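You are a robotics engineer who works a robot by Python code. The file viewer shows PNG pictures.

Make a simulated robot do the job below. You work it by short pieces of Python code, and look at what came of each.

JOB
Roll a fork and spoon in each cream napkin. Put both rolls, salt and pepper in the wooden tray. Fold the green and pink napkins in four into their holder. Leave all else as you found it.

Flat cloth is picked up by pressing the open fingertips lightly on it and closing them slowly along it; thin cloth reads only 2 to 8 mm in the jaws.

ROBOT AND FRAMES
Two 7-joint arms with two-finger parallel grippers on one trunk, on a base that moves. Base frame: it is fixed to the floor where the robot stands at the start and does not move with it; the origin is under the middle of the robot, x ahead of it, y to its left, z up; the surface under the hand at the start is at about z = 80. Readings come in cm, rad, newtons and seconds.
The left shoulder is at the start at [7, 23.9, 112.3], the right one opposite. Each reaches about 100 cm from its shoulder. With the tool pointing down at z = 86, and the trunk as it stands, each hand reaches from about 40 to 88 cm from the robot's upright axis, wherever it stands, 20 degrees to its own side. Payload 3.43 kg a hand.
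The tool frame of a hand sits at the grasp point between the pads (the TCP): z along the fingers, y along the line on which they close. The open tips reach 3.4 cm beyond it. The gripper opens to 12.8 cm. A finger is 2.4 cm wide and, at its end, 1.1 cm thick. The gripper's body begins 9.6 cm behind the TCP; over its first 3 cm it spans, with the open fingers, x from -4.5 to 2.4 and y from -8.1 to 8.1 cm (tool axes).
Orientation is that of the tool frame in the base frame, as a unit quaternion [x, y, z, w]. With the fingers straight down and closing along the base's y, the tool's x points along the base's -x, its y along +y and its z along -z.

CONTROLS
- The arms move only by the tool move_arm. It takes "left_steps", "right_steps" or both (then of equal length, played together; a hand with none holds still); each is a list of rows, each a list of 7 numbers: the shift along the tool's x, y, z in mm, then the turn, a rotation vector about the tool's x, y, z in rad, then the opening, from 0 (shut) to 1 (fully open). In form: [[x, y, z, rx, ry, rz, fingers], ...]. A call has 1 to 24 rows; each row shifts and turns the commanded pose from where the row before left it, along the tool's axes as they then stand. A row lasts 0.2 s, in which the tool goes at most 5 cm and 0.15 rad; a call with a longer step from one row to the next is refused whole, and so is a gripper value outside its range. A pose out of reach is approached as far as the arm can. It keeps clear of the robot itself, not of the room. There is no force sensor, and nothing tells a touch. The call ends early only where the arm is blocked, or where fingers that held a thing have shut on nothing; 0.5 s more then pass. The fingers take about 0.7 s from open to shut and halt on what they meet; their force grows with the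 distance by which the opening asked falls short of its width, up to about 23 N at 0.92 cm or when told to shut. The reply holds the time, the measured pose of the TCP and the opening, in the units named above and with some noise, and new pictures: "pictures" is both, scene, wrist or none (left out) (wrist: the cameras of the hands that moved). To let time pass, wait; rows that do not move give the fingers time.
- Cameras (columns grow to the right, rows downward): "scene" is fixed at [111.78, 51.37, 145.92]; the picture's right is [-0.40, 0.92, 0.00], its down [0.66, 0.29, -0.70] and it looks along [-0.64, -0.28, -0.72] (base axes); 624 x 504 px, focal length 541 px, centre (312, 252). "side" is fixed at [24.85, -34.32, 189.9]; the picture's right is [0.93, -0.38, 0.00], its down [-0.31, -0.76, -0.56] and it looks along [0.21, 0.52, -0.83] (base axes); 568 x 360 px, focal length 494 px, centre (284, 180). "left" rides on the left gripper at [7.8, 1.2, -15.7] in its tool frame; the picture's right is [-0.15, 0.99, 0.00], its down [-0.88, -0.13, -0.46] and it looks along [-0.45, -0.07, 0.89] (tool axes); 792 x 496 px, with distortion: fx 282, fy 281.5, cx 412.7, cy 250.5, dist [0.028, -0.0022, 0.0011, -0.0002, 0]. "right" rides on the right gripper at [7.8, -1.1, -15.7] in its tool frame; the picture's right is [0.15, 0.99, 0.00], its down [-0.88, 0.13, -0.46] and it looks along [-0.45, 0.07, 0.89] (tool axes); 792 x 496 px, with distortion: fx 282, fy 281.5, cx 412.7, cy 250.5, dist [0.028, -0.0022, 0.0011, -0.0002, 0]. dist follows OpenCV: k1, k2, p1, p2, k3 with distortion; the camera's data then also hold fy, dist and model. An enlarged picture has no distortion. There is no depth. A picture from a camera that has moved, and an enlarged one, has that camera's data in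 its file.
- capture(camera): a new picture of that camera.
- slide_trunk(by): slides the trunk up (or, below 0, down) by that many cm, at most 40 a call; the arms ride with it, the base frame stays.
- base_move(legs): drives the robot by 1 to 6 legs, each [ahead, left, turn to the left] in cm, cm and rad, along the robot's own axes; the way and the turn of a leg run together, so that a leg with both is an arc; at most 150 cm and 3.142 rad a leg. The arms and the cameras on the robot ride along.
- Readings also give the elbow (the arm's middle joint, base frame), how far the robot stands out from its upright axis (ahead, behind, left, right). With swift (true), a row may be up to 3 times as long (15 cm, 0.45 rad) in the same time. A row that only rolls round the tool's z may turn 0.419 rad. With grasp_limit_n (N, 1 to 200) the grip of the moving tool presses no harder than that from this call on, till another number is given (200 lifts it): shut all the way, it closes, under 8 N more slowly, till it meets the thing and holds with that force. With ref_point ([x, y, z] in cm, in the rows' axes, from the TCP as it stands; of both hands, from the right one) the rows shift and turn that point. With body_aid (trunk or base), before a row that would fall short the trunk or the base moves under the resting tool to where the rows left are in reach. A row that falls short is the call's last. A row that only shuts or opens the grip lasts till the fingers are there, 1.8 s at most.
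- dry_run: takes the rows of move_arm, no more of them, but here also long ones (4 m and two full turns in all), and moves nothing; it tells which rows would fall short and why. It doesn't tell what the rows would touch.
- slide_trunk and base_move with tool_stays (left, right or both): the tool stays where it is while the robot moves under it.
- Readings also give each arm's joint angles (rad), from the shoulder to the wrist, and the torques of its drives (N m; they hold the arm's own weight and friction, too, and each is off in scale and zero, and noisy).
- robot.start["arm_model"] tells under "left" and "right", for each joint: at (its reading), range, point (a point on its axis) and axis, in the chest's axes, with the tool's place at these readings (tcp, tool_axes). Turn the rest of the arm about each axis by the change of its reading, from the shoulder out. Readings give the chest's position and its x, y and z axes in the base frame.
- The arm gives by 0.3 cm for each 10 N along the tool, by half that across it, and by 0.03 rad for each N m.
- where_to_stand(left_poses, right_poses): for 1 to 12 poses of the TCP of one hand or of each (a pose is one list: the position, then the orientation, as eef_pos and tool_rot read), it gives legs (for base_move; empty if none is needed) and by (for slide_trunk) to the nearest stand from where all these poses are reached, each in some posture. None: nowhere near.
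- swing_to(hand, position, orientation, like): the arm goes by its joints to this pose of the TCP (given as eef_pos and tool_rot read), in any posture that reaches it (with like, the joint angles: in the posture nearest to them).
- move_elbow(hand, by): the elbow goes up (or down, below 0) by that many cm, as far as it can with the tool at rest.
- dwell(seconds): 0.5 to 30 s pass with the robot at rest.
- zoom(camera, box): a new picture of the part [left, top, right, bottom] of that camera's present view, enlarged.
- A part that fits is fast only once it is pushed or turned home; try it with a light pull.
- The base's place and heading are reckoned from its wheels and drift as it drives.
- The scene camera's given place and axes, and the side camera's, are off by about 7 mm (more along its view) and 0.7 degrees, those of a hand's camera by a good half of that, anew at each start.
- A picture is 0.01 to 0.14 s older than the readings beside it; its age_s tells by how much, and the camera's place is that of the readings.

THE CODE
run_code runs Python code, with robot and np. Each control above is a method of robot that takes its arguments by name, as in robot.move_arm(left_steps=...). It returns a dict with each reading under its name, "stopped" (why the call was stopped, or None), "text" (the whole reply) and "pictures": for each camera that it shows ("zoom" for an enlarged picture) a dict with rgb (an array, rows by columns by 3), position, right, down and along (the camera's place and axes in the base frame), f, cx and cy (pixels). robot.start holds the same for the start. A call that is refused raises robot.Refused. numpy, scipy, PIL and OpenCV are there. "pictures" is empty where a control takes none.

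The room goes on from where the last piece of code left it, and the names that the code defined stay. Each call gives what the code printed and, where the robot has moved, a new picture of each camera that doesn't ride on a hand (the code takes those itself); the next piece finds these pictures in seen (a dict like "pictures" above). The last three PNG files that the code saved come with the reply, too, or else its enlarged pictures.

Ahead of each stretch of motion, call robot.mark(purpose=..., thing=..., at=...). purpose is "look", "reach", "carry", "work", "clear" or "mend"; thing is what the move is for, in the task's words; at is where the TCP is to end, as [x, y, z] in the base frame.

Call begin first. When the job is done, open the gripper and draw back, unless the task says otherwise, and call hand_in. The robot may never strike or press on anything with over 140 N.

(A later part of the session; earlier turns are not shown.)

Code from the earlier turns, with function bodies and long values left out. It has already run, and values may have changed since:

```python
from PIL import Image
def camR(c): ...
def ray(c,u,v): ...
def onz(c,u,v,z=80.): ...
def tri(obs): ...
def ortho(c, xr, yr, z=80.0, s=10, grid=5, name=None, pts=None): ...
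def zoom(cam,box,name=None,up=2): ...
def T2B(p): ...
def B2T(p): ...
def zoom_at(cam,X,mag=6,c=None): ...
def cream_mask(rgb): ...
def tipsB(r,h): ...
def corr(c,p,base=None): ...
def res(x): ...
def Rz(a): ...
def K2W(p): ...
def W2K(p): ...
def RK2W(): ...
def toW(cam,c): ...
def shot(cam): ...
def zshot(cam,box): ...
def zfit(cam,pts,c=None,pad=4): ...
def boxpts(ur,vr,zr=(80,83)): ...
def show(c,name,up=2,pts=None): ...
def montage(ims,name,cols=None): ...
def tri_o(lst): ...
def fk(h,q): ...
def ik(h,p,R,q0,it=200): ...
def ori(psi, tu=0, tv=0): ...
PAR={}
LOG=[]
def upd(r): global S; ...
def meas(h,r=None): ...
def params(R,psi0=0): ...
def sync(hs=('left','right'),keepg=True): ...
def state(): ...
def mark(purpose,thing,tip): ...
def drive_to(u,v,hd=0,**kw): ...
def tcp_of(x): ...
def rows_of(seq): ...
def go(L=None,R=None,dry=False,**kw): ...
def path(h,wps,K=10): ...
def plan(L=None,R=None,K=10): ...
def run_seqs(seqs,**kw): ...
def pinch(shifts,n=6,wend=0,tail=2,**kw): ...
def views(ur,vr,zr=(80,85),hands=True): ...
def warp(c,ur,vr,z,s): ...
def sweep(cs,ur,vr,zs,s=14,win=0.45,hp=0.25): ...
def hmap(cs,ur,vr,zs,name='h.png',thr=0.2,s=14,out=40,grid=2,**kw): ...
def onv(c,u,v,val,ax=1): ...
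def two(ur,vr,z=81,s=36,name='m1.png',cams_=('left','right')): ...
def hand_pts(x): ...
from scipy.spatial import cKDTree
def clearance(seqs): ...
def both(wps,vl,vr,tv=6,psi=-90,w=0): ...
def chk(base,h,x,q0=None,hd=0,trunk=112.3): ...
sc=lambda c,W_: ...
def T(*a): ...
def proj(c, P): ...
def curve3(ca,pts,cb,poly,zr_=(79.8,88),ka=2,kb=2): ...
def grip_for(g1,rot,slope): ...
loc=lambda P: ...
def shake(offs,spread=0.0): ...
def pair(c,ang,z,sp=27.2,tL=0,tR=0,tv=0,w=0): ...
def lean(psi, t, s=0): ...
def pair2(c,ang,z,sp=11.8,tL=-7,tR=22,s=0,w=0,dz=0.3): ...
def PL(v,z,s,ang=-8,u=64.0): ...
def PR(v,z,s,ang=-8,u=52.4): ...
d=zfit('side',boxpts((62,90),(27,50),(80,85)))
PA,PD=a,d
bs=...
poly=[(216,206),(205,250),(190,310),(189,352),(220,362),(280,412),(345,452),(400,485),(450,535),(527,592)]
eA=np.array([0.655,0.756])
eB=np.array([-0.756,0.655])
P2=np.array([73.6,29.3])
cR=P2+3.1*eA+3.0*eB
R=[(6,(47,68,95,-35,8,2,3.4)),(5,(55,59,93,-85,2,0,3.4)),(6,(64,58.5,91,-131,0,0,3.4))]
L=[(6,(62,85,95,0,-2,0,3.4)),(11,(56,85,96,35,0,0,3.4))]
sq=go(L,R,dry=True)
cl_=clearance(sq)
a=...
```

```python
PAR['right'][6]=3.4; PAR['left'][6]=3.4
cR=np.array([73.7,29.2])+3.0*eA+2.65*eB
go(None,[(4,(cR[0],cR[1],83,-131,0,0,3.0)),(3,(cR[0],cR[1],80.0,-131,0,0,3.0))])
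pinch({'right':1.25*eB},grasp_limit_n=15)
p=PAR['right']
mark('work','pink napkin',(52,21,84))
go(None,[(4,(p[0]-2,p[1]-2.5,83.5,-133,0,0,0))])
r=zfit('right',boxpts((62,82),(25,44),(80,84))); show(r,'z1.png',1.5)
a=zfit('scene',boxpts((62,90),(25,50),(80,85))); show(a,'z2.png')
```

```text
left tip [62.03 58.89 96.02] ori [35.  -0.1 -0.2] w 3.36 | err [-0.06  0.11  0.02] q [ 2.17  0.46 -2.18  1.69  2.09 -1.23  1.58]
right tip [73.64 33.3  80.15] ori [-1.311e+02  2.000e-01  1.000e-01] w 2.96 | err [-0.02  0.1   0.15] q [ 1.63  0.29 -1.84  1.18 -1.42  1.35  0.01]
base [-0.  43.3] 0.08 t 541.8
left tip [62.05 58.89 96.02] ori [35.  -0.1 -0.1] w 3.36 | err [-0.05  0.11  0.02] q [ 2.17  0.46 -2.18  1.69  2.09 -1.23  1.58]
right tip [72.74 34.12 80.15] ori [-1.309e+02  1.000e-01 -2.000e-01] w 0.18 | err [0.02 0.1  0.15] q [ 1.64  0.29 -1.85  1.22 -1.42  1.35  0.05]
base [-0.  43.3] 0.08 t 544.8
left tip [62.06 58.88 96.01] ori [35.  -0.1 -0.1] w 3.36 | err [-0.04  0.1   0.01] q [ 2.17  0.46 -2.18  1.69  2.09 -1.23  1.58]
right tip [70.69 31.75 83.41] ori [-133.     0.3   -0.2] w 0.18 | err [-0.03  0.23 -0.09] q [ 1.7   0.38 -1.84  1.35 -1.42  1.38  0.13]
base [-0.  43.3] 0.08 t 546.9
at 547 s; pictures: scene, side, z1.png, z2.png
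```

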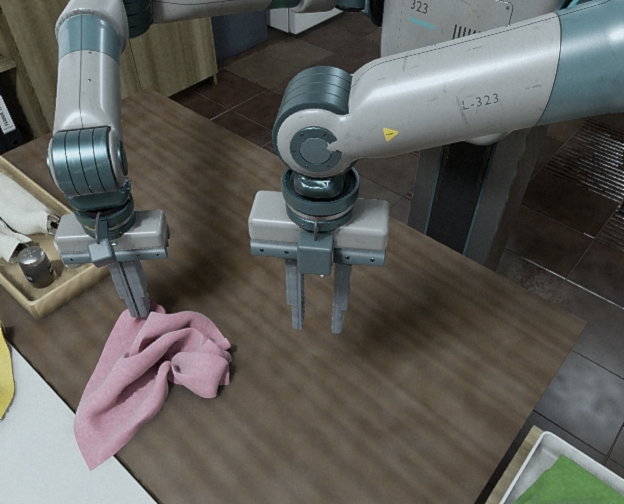

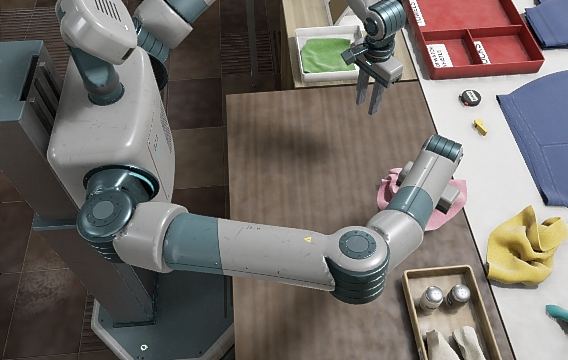

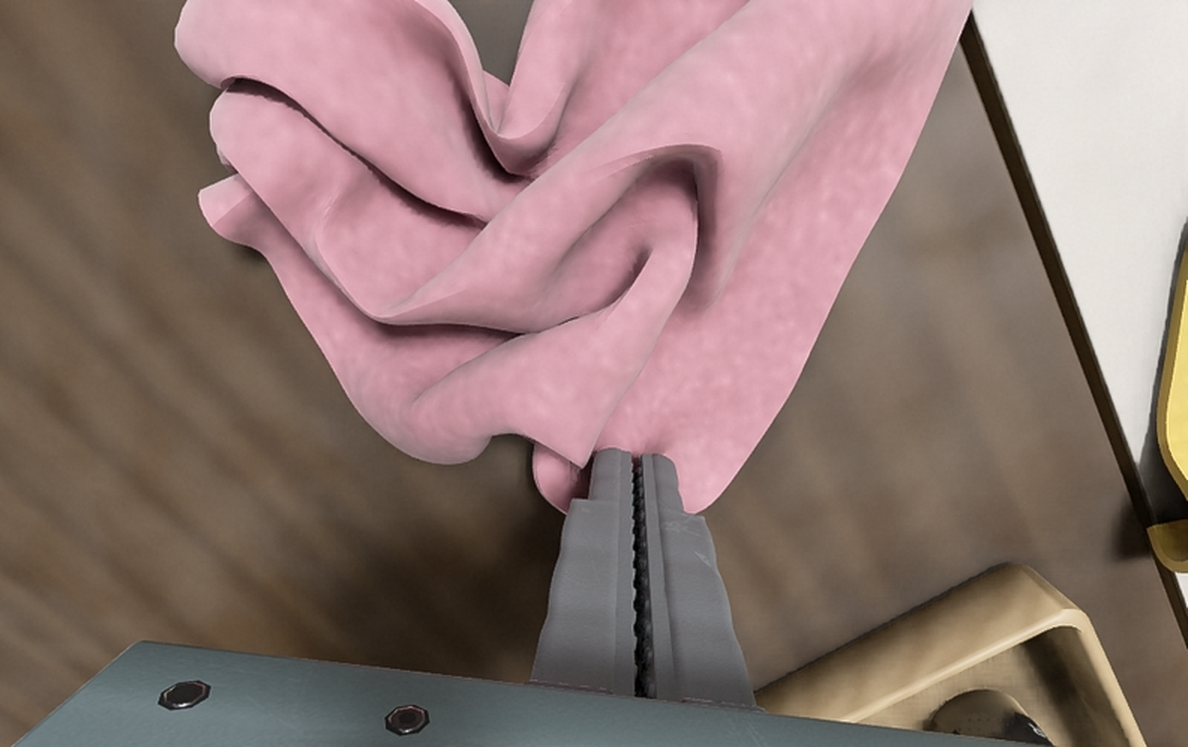

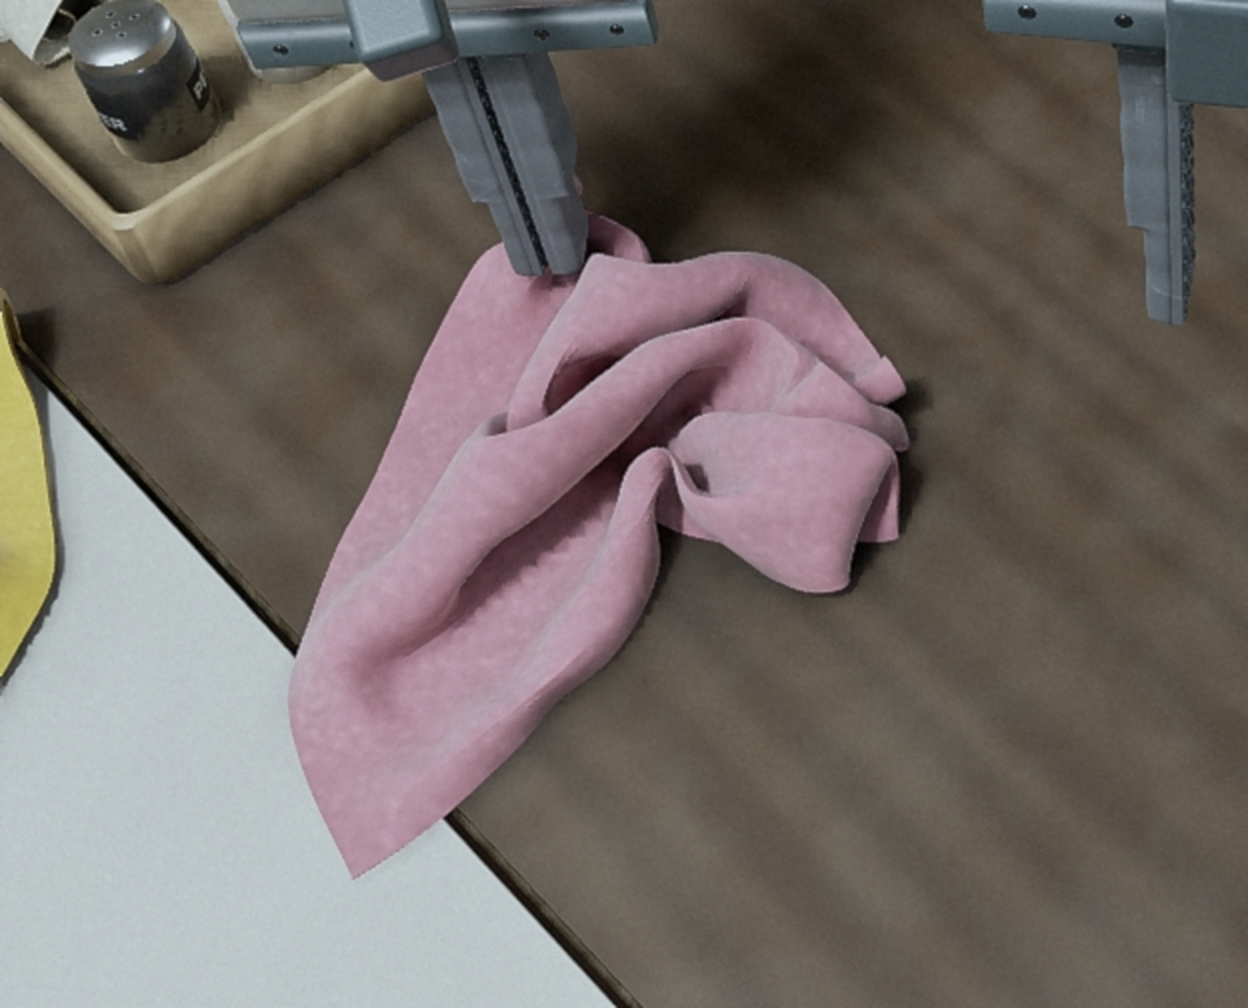

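```python
R=[(5,(61.5,26.5,83.5,-138,0,0,0)),(6,(47.5,21.5,83,-146,0,0,0))]
L=[(11,(66,48,92,30,0,0,3.0))]
sq=go(L,R,dry=True); cl_=clearance(sq); print(cl_)
if cl_.min()>2.5:
    go(L,R)
    a=zfit('scene',boxpts((44,80),(18,48),(80,85))); show(a,'z1.png')
    l=zfit('left',boxpts((56,78),(26,46),(80,83))); show(l,'z2.png',1.5)
    montage([ortho(c,(56,80),(24,48),z=80.2,s=30,grid=2) for c in(l,a)],'z3.png')
```

```text
left rows 11 max step 13.2 0.009
right rows 11 max step 26.7 0.026
every row is in reach
[14.  13.5 12.6 11.6 10.7 10.   9.8 10.1 11.1 10.6 10.6 11.3]
left tip [66.04 48.26 92.03] ori [30.2  0.2 -0.1] w 3.06 | err [0.04 0.26 0.03] q [ 2.03  0.22 -2.14  1.46  2.1  -1.21  1.54]
right tip [47.4  21.72 82.9 ] ori [-1.458e+02  1.000e-01 -3.000e-01] w 0.18 | err [-0.1   0.22 -0.1 ] q [ 1.8   0.82 -1.94  2.25 -1.57  1.32  0.81]
base [-0.  43.3] 0.08 t 550.5
at 550 s; pictures: scene, side, z1.png, z2.png, z3.png
```

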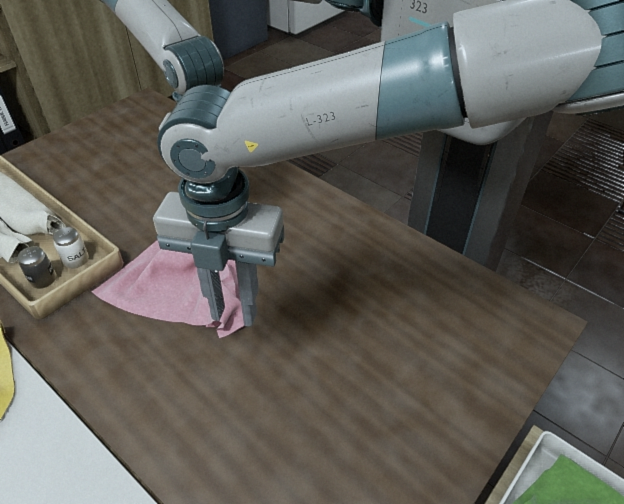

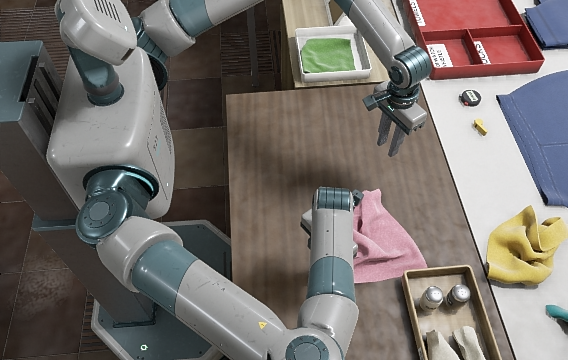

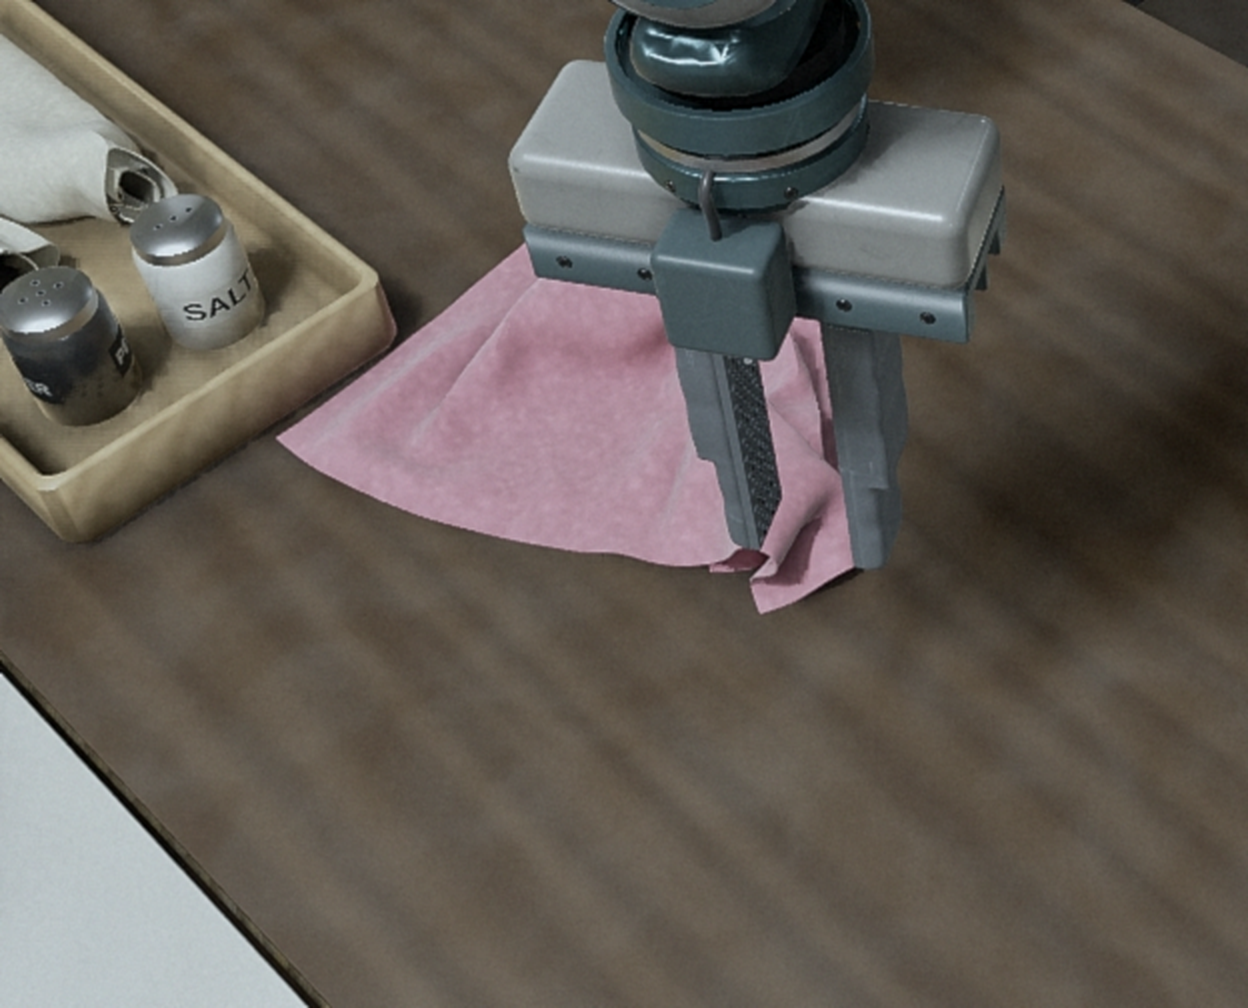

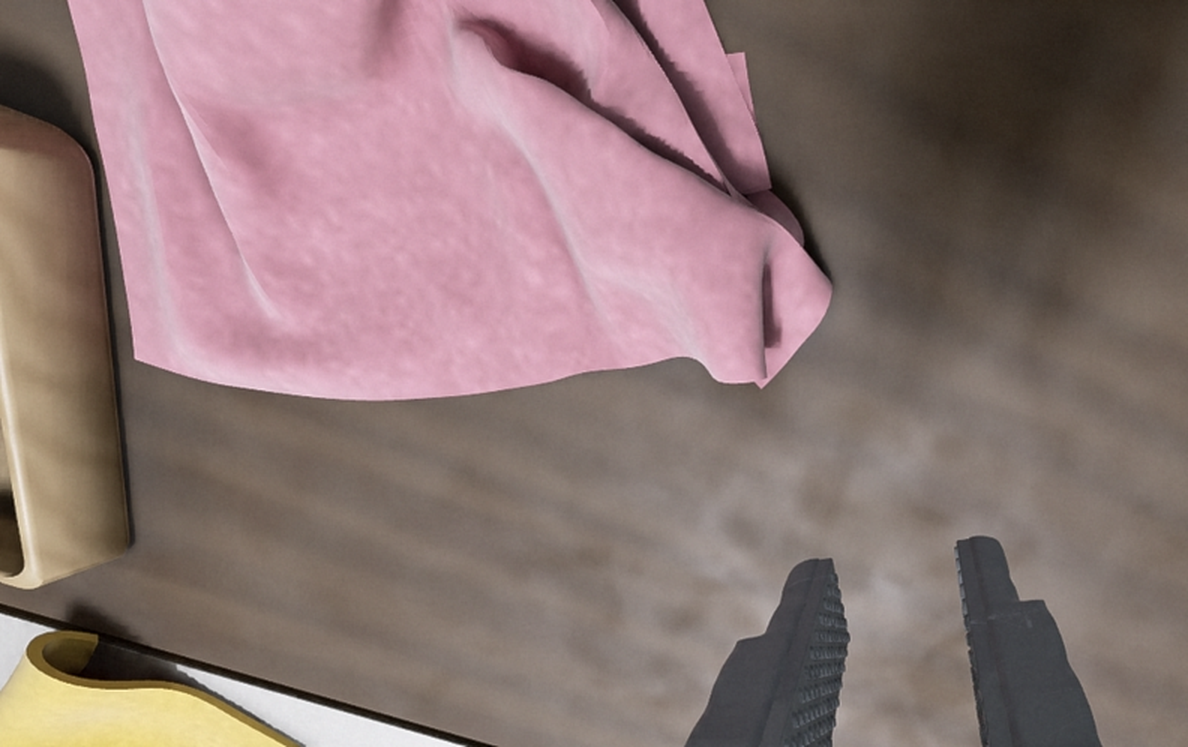

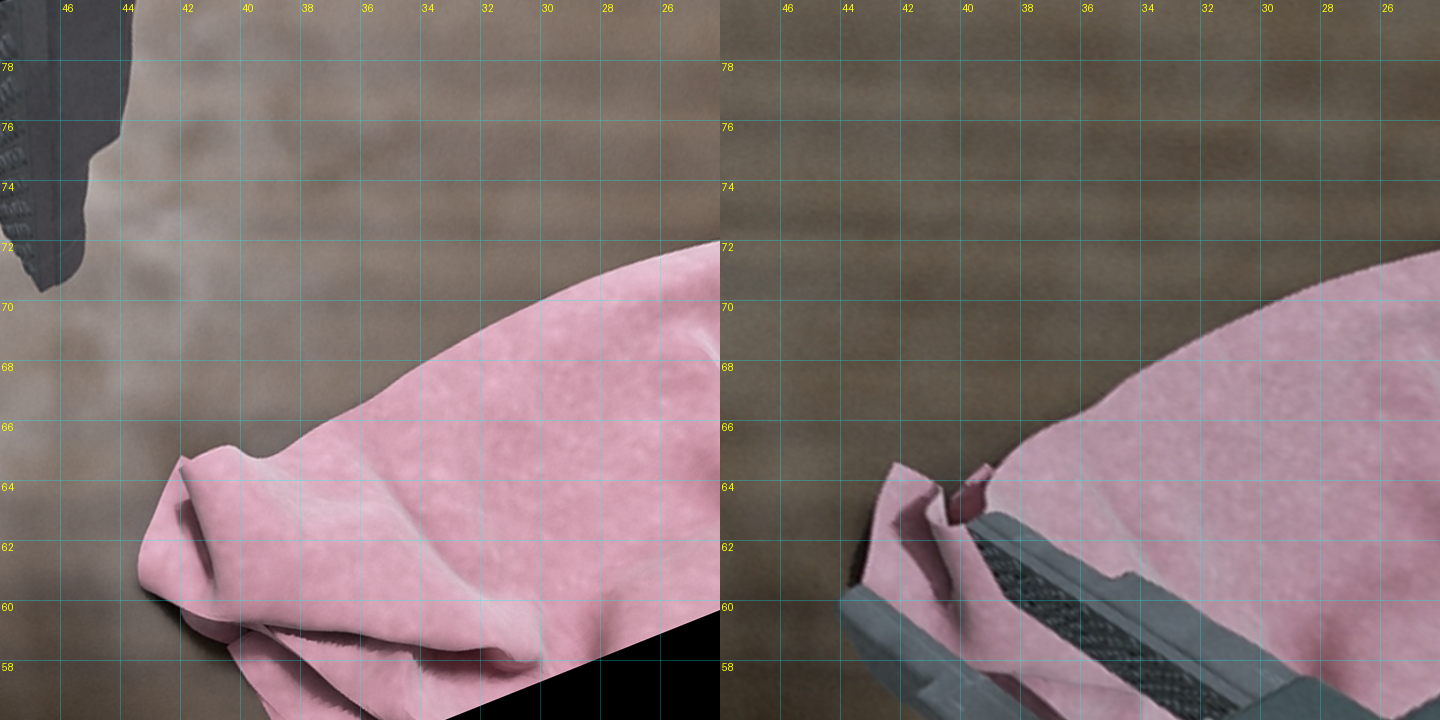

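```python
cr=shot('right'); cl=shot('left')
r=zfit('right',boxpts((44,74),(18,46),(80,83))); show(r,'z1.png')
l=zfit('left',boxpts((46,68),(28,46),(80,83))); show(l,'z2.png',1.5)
d=zfit('side',boxpts((50,76),(16,46),(80,83))); show(d,'z3.png')
```

```text
at 550 s; pictures: z1.png, z2.png, z3.png
```

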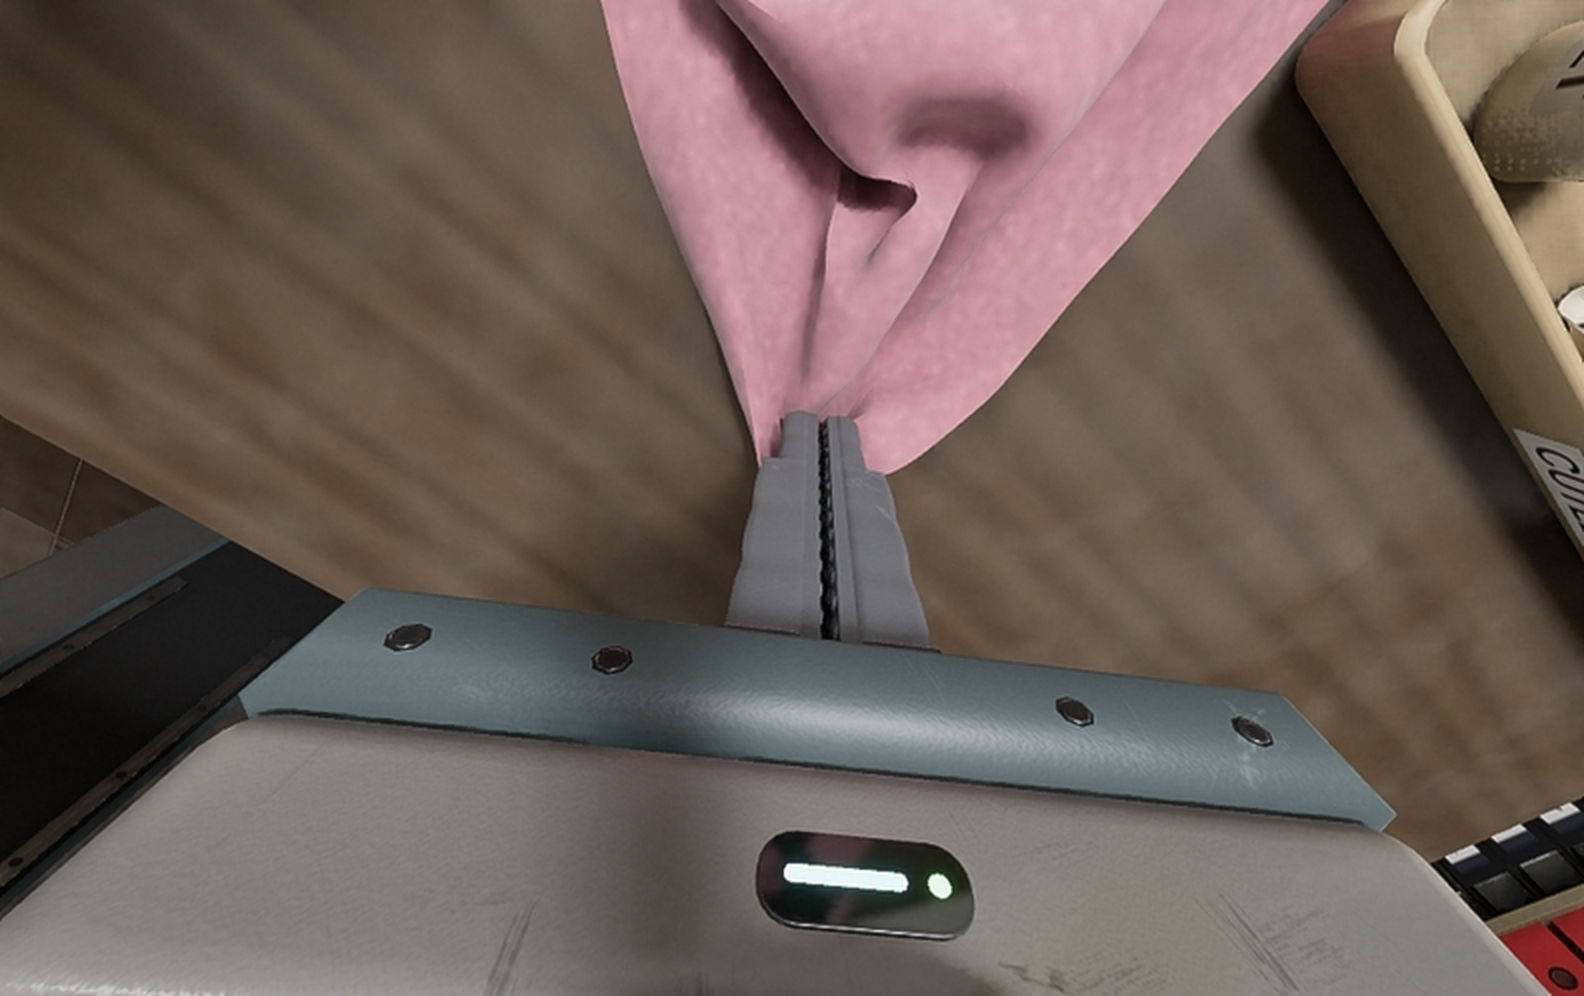

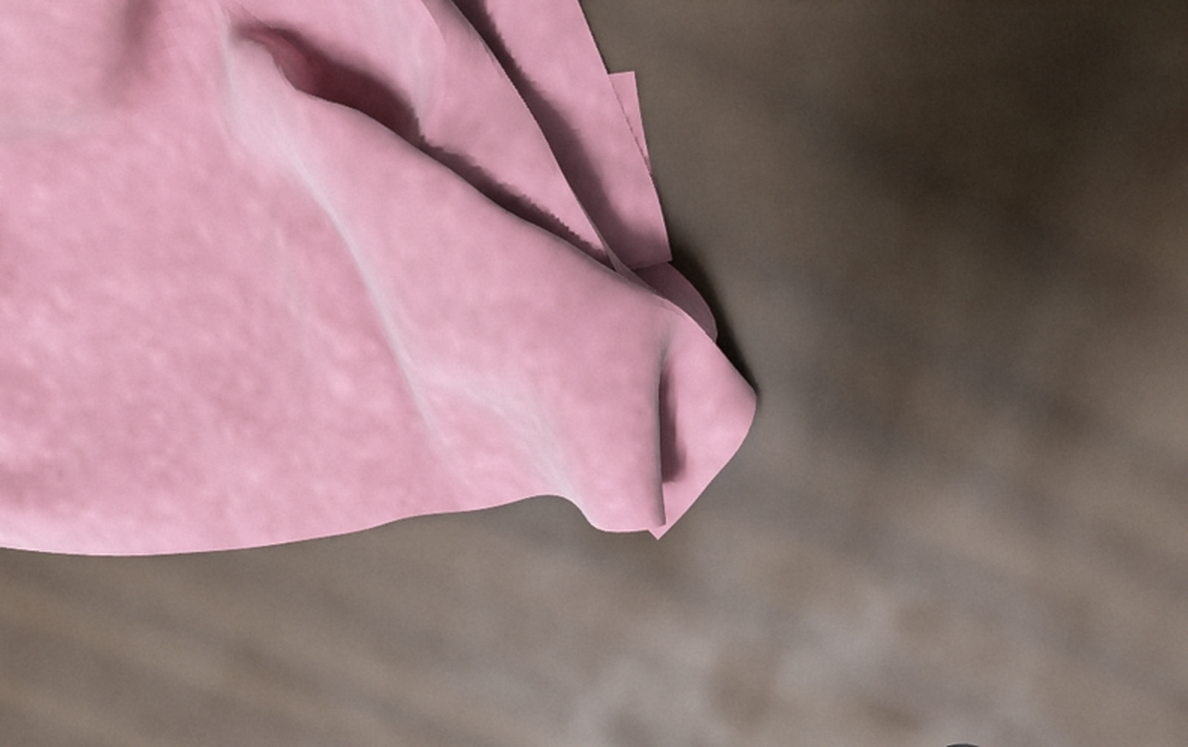

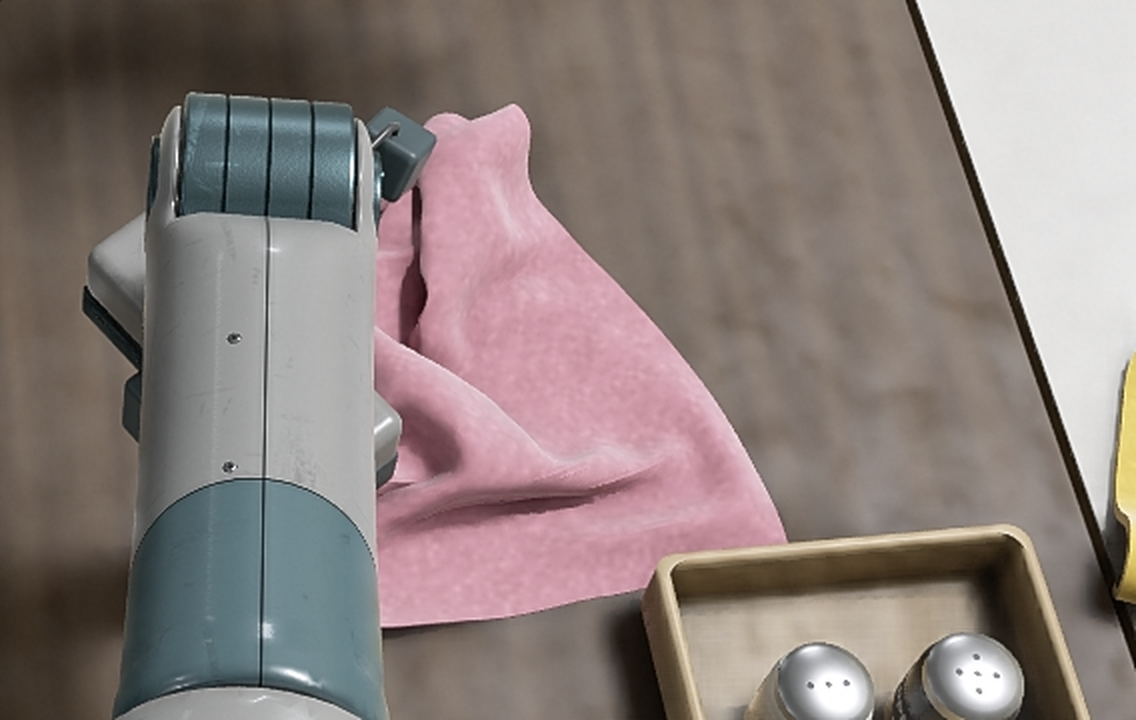

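```python
import inspect
cs=shot('scene'); cd=shot('side')
z1=zfit('scene',boxpts((40,80),(10,55),(80,86)))
z2=zfit('side',boxpts((40,80),(10,55),(80,86)))
a=ortho(z1,(40,82),(10,55),80.2,14,5); b=ortho(z2,(40,82),(10,55),80.2,14,5)
I=Image.new('RGB',(a.width*2,a.height)); I.paste(a,(0,0)); I.paste(b,(a.width,0)); I.save('o.png')
show(cs,'s.png',2)
show(shot('left'),'l.png',2)
```

```text
at 550 s; pictures: o.png, s.png, l.png
```

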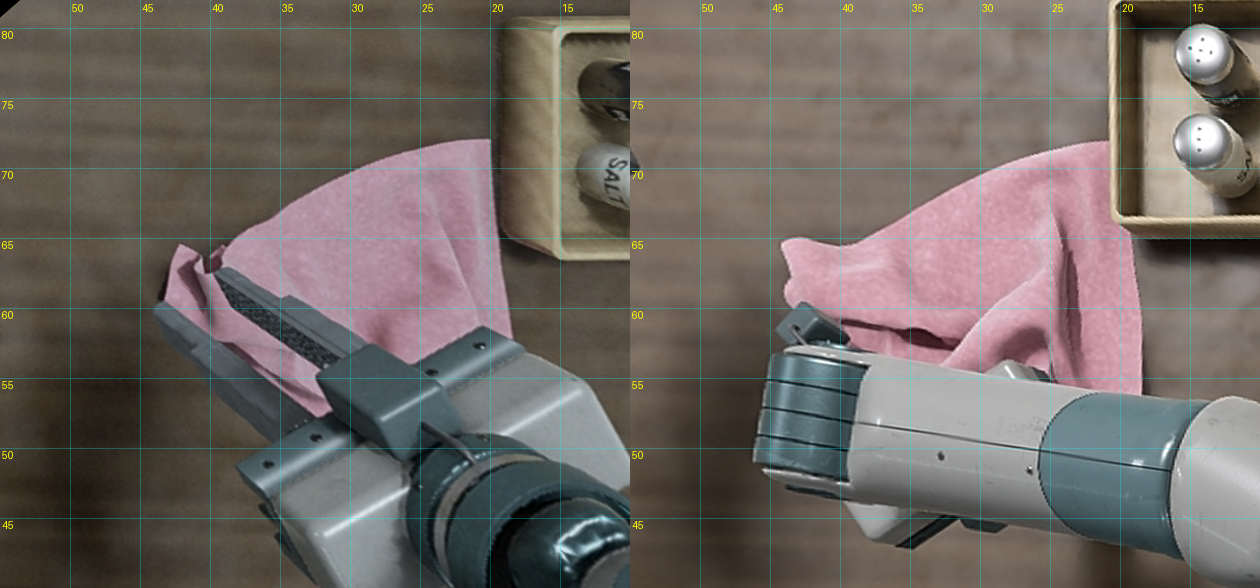

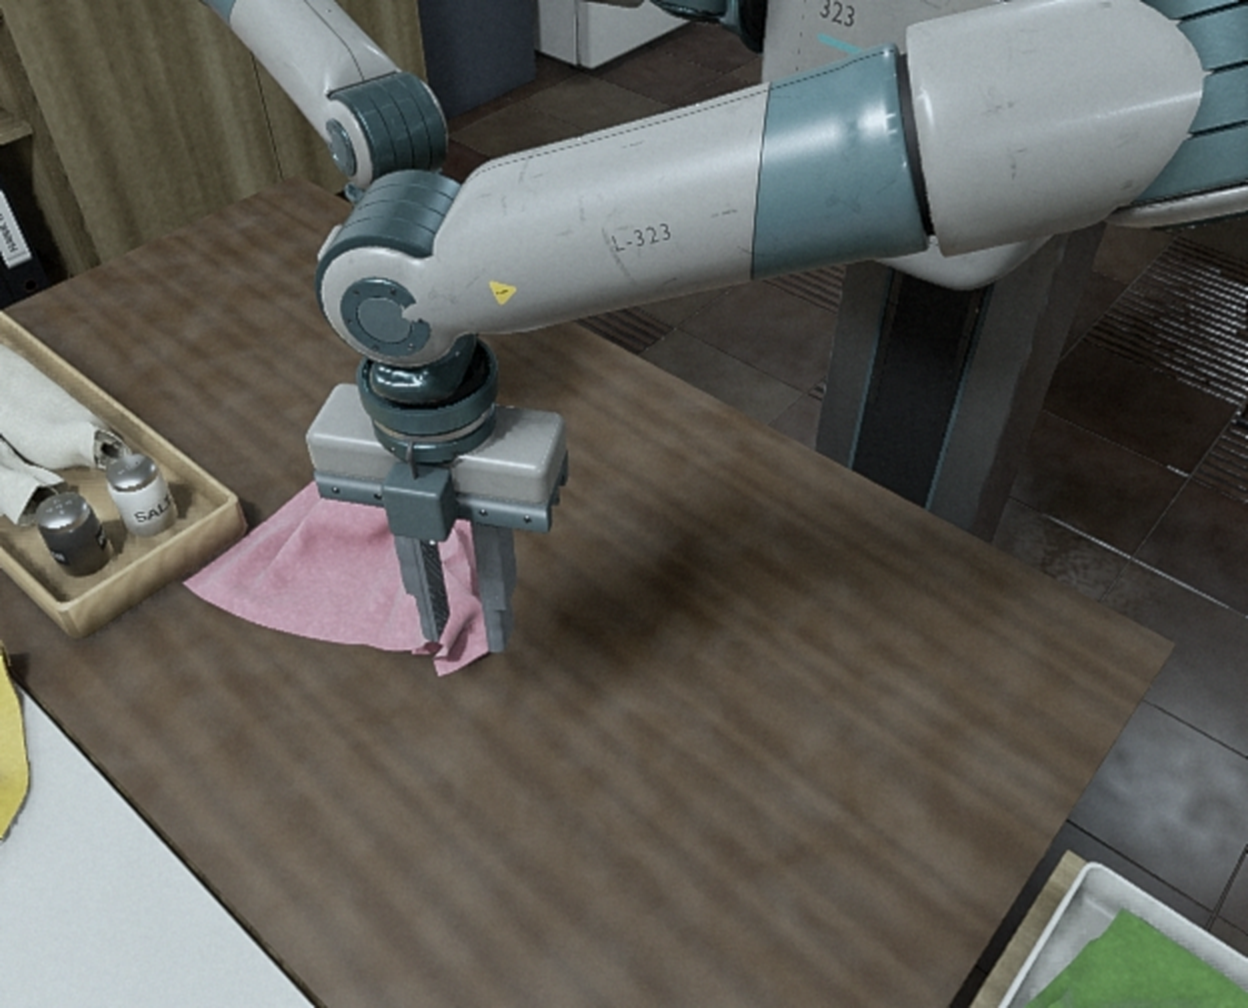

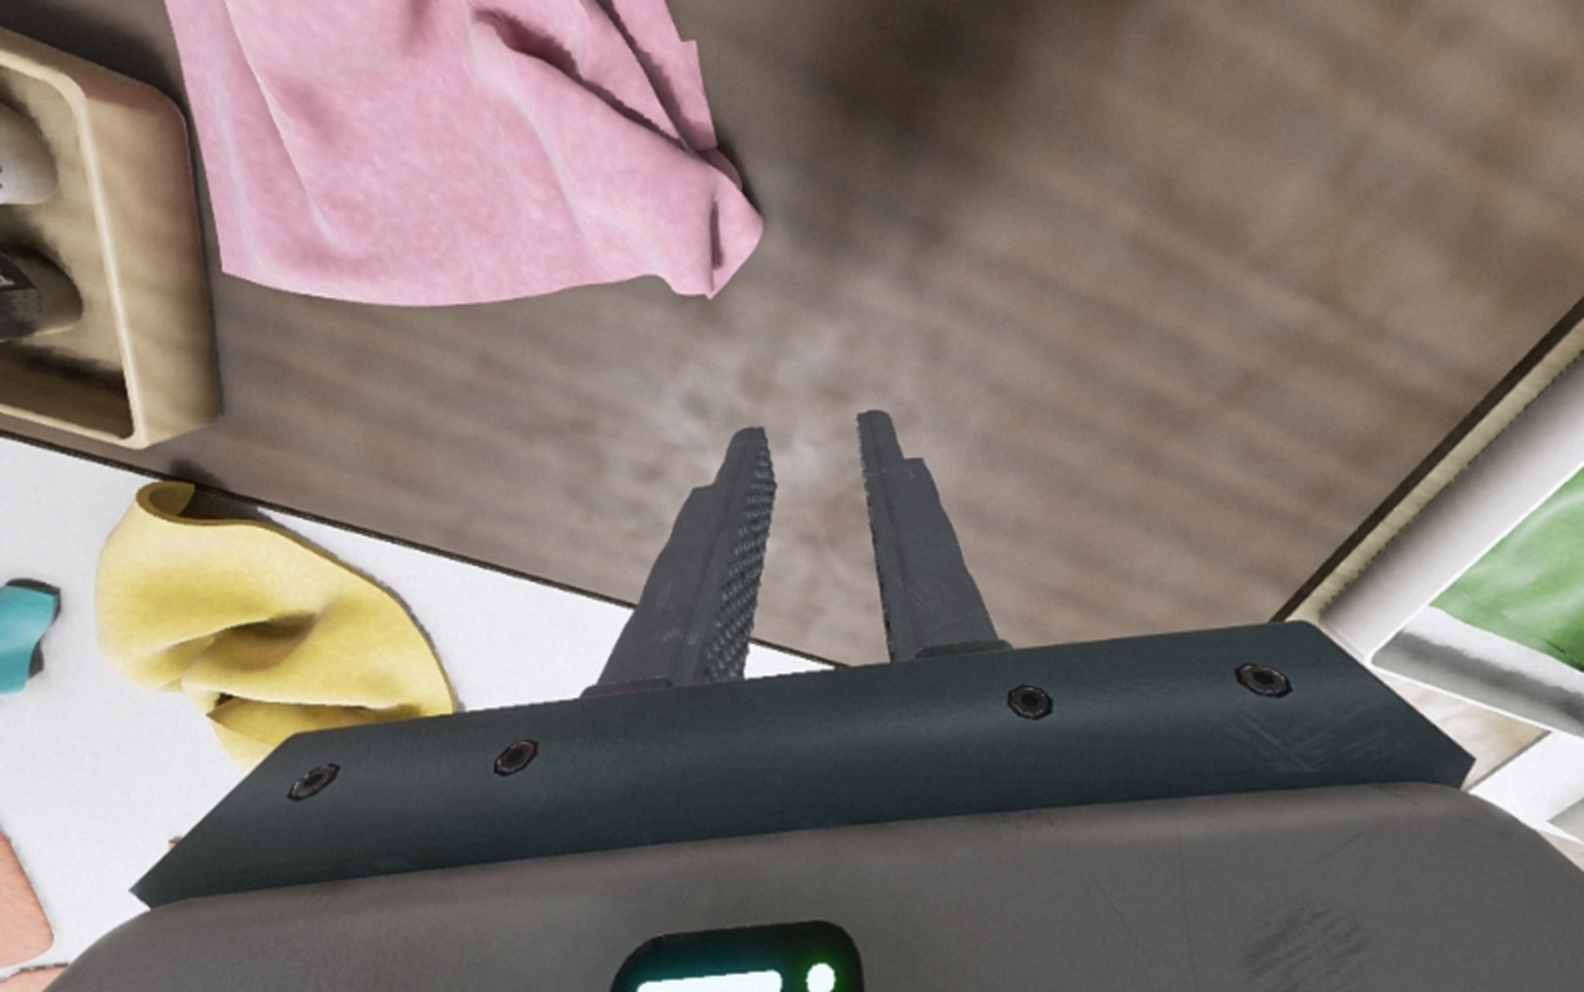

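```python
cr=shot('right'); show(cr,'r.png',2); show(cd,'d.png',2)
print(robot.start['arm_model']['left'])
```

```text
{'at': [2.52793, 1.37532, -2.22721, 2.04605, 1.84516, -1.74847, 0.63966], 'range': [[-1.15192, 2.96706], [-0.40143, 2.56563], [-2.56563, 2.56563], [0.03491, 2.51327], [-2.86234, 2.86234], [-2.00713, 2.00713], [-3.00197, 3.00197]], 'point': [[6.6, 16.13, 0.09], [6.6, 23.74, 0.1], [8.03, 36.34, 2.17], [14.45, 65.25, 7.94], [24.69, 61.55, 10.79], [42.77, 48.14, 14.95], [42.82, 48.16, 9.45]], 'axis': [[0.0, -1.0, -0.0018], [-0.8197, -0.001, 0.5729], [-0.1113, -0.9807, -0.161], [0.3064, 0.1203, -0.9443], [-0.7897, 0.586, -0.1816], [-0.5946, -0.8039, -0.0084], [-0.0089, -0.0038, 1.0]], 'slides': [False, False, False, False, False, False, False], 'tcp': [42.98, 48.23, -8.65], 'tool_axes': [[-1.0, -0.0028, -0.0089], [-0.0028, 1.0, 0.0038], [0.0089, 0.0038, -1.0]]}
at 550 s; pictures: r.png, d.png
```

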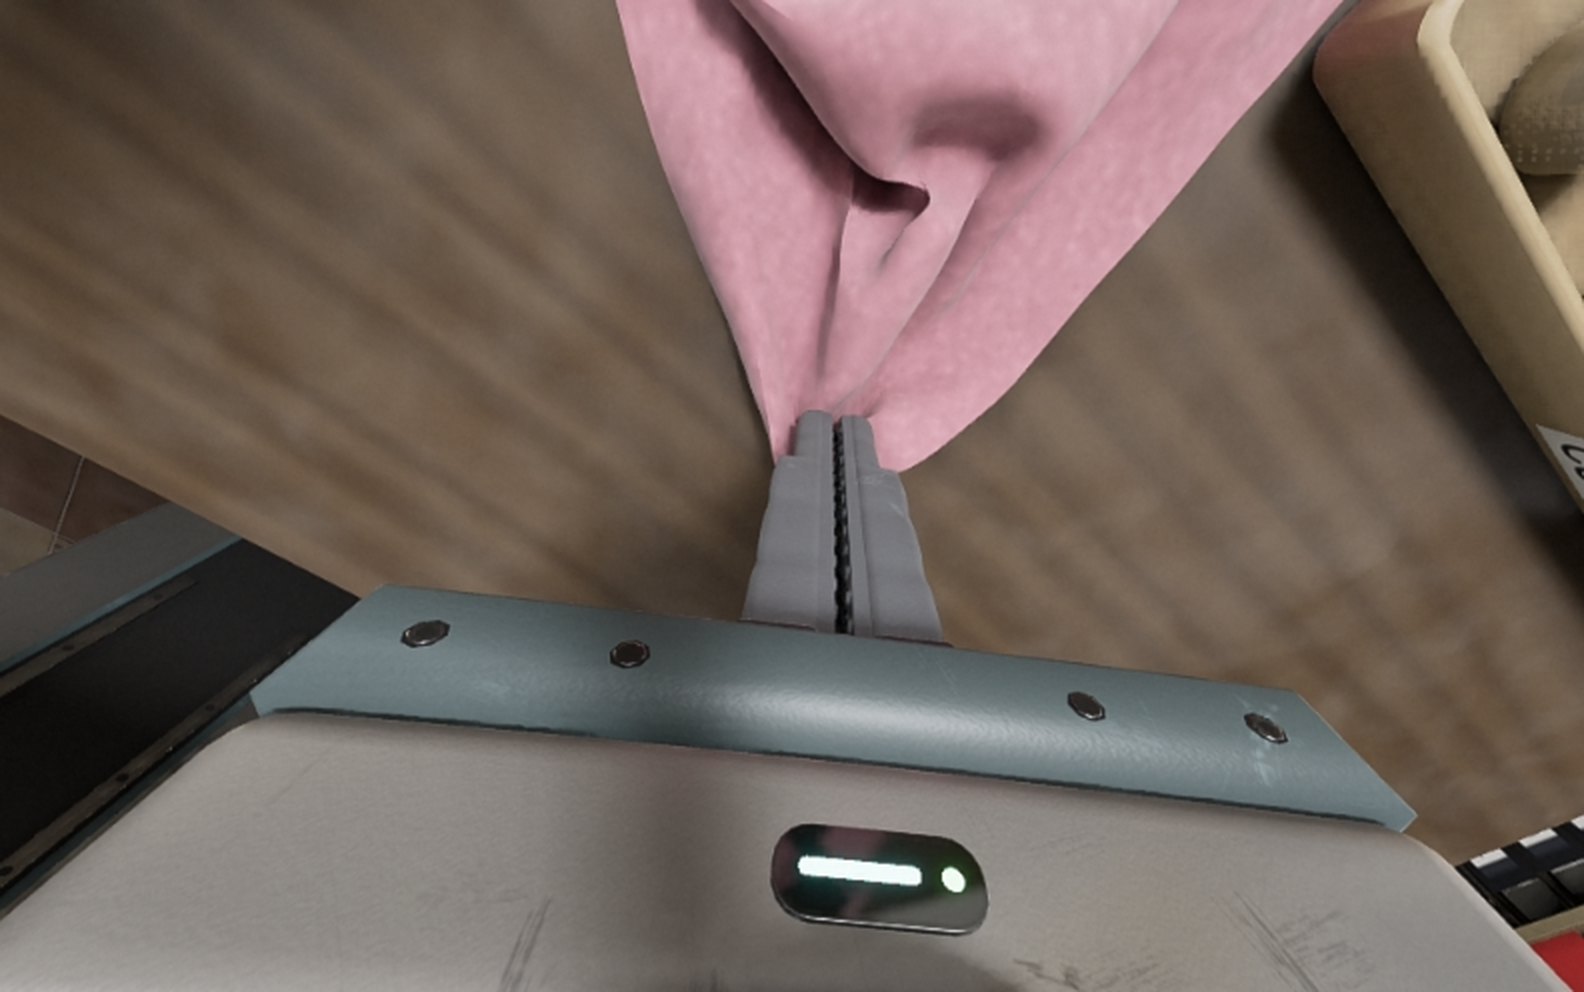

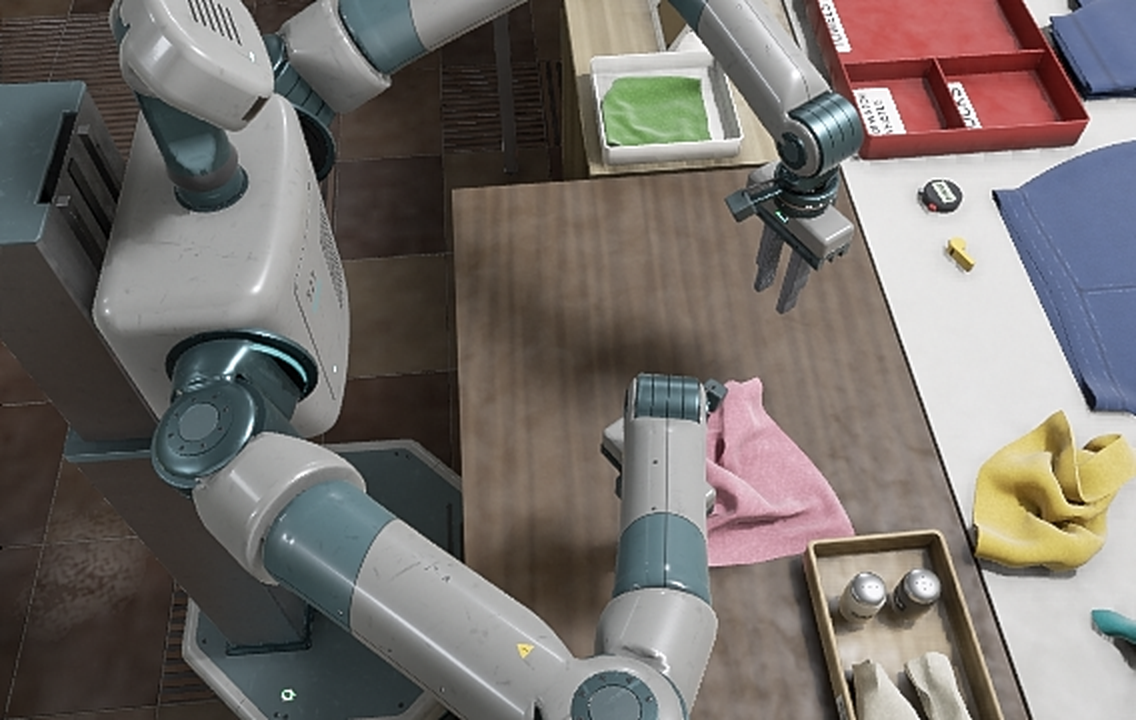

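```python
B=(0,43.3)
for x in [(62,24,80,0,0,0,3),(63,24,80,0,6,0,3),(64,24,80,0,10,0,3),(63,24,88,0,6,0,3),(65,24,88,0,10,0,3),(63,24,100,0,6,0,3)]:
    chk(B,'left',x)
for x in [(40,22,83,-146,0,0,0),(38,22,83,-146,0,0,0),(37,24,83,-130,0,0,0),(38,24,84,-170,0,0,0),(36,24,84,-150,-10,0,0)]:
    chk(B,'right',x)
print(robot.start['arm_model']['right']['range'])
cl=shot('left')
P1=onz(cl,(223/2,271/2),80.2); print('P1',P1)
for p in [(165,0),(195,150),(400,305),(600,285),(710,297),(762,232),(697,42)]: print(p,onz(cl,(p[0]/2,p[1]/2),80.2).round(1))
for p in [(900,470),(1020,380),(1170,200),(1340,0),(775,460),(690,230),(617,0)]: print('R',p,onz(cr,(p[0]/2,p[1]/2),80.3).round(1))
```

```text
(0, 43.3) left (62, 24, 80, 0, 0, 0, 3) [ 1.73 -0.28 -2.07  1.02  2.02 -1.21  1.18] err 0.0 0.0 elbow [ 47.  52. 118.]
(0, 43.3) left (63, 24, 80, 0, 6, 0, 3) [ 1.77 -0.28 -2.1   1.11  1.94 -1.12  1.27] err 0.0 0.0 elbow [ 47.  53. 119.]
(0, 43.3) left (64, 24, 80, 0, 10, 0, 3) [ 1.79 -0.28 -2.13  1.14  1.88 -1.08  1.33] err 0.0 0.0 elbow [ 46.  52. 120.]
(0, 43.3) left (63, 24, 88, 0, 6, 0, 3) [ 1.89 -0.25 -2.03  1.12  2.01 -1.22  1.24] err 0.0 0.0 elbow [ 46.  53. 124.]
(0, 43.3) left (65, 24, 88, 0, 10, 0, 3) [ 1.89 -0.26 -2.06  1.11  1.96 -1.18  1.26] err 0.0 0.0 elbow [ 46.  53. 124.]
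(0, 43.3) left (63, 24, 100, 0, 6, 0, 3) [ 2.03 -0.25 -1.94  1.03  2.11 -1.39  1.16] err 0.0 0.0 elbow [ 44.  54. 130.]
(0, 43.3) right (40, 22, 83, -146, 0, 0, 0) [ 1.81  0.84 -1.95  2.45 -1.62  1.32  0.99] err 0.0 0.0 elbow [ 37. -11. 118.]
(0, 43.3) right (38, 22, 83, -146, 0, 0, 0) [ 1.8   0.84 -1.95  2.49 -1.64  1.33  1.05] err 0.54 0.014 elbow [ 37. -11. 118.]
(0, 43.3) right (37, 24, 83, -130, 0, 0, 0) [ 1.8   0.78 -1.94  2.49 -1.64  1.32  0.86] err 1.42 0.036 elbow [ 39.  -9. 119.]
(0, 43.3) right (38, 24, 84, -170, 0, 0, 0) [ 1.82  0.78 -1.92  2.49 -1.6   1.33  1.52] err 0.31 0.008 elbow [ 38.  -9. 119.]
(0, 43.3) right (36, 24, 84, -150, -10, 0, 0) [ 1.8   0.78 -1.91  2.42 -1.42  1.33  1.05] err 0.0 0.0 elbow [ 39.  -9. 119.]
[[-1.15192, 2.96706], [-0.40143, 2.56563], [-2.56563, 2.56563], [0.03491, 2.51327], [-2.86234, 2.86234], [-2.00713, 2.00713], [-3.00197, 3.00197]]
Traceback (most recent call last):
  File "code207", line 8, in <module>
    P1=onz(cl,(223/2,271/2),80.2); print('P1',P1)
  File "code3", line 26, in onz
    d=ray(c,u,v); o=np.asarray(c['position']); return o+d*(z-o[2])/d[2]
  File "code3", line 22, in ray
    p=cv2.undistortPoints(np.array([[[u,v]]],float),K,np.asarray(c['dist'],float))[0,0]
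                          ~~~~~~~~^^^^^^^^^^^^^^^^^
ValueError: setting an array element with a sequence. The requested array has an inhomogeneous shape after 3 dimensions. The detected shape was (1, 1, 2) + inhomogeneous part.
at 550 s; pictures: none, as the robot has not moved
```

```python
L=[(11,(65,28,91,0,6,0,3))]; R=[(9,(39.8,24,83.3,-165,0,0,0))]
sq=go(L,R,dry=True); print(clearance(sq))
```

```text
left rows 11 max step 21.9 0.058
right rows 11 max step 10.8 0.044
every row is in reach
[11.3 10.3  9.1  7.9  6.6  5.5  4.6  4.1  3.7  3.3  2.6  2.1]
at 550 s; pictures: scene, side
```

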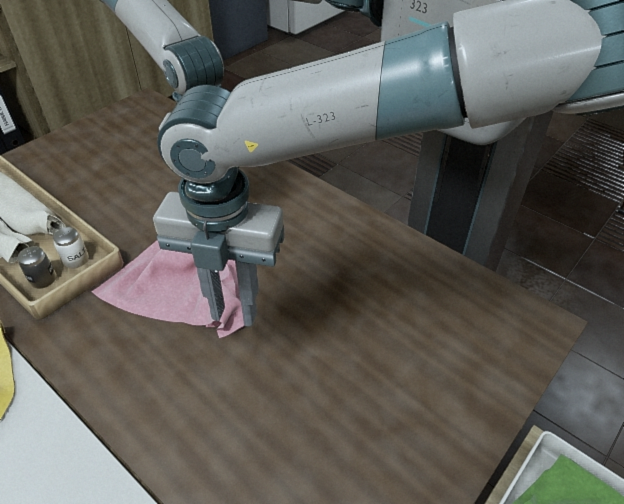

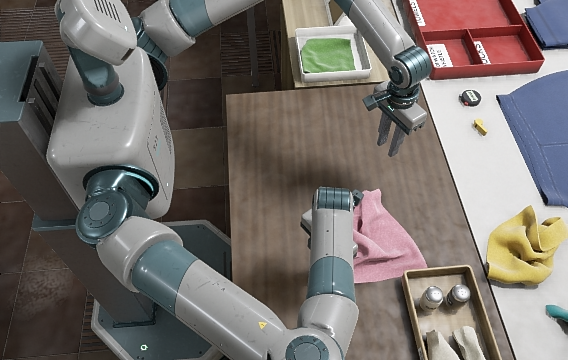

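```python
for pr in(-135,-146,-160,-180,-200):
    print(pr,[round(cKDTree(hand_pts(np.array((39.8,24,83.3,pr,0,0,0)))).query(hand_pts(np.array((64,24,80,pl,0,0,3))))[0].min(),1) for pl in(-15,0,10,20)])
for x in [(64,24,80,0,0,0,3),(65,24,80,5,0,0,3),(65,27,90,5,0,0,3),(65,24,100,5,0,0,3)]: chk(B,'left',x)
L=[(11,(65,28,91,5,0,0,3))]; R=[(9,(39.8,24,83.3,-146,0,0,0))]
sq=go(L,R,dry=True); print(clearance(sq))
```

```text
-135 [np.float64(4.6), np.float64(4.4), np.float64(5.5), np.float64(6.3)]
-146 [np.float64(3.2), np.float64(2.8), np.float64(3.5), np.float64(5.0)]
-160 [np.float64(2.0), np.float64(2.2), np.float64(1.9), np.float64(2.5)]
-180 [np.float64(2.2), np.float64(2.6), np.float64(2.3), np.float64(2.2)]
-200 [np.float64(2.0), np.float64(2.2), np.float64(2.2), np.float64(1.9)]
(0, 43.3) left (64, 24, 80, 0, 0, 0, 3) [ 1.71 -0.3  -2.07  0.91  2.03 -1.25  1.1 ] err 0.0 0.0 elbow [ 46.  52. 116.]
(0, 43.3) left (65, 24, 80, 5, 0, 0, 3) [ 1.7  -0.32 -2.08  0.85  2.04 -1.26  1.15] err 0.0 0.0 elbow [ 46.  51. 116.]
(0, 43.3) left (65, 27, 90, 5, 0, 0, 3) [ 1.86 -0.22 -2.01  0.98  2.11 -1.34  1.16] err 0.0 0.0 elbow [ 46.  55. 123.]
(0, 43.3) left (65, 24, 100, 5, 0, 0, 3) [ 1.96 -0.32 -1.94  0.74  2.19 -1.53  1.07] err 0.0 0.0 elbow [ 44.  51. 126.]
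left rows 11 max step 21.8 0.048
right rows 11 max step 10.8 0.0
every row is in reach
[11.3 10.3  9.1  8.   7.2  6.6  5.9  5.3  5.1  5.1  4.8  4.6]
at 550 s; pictures: scene, side
```

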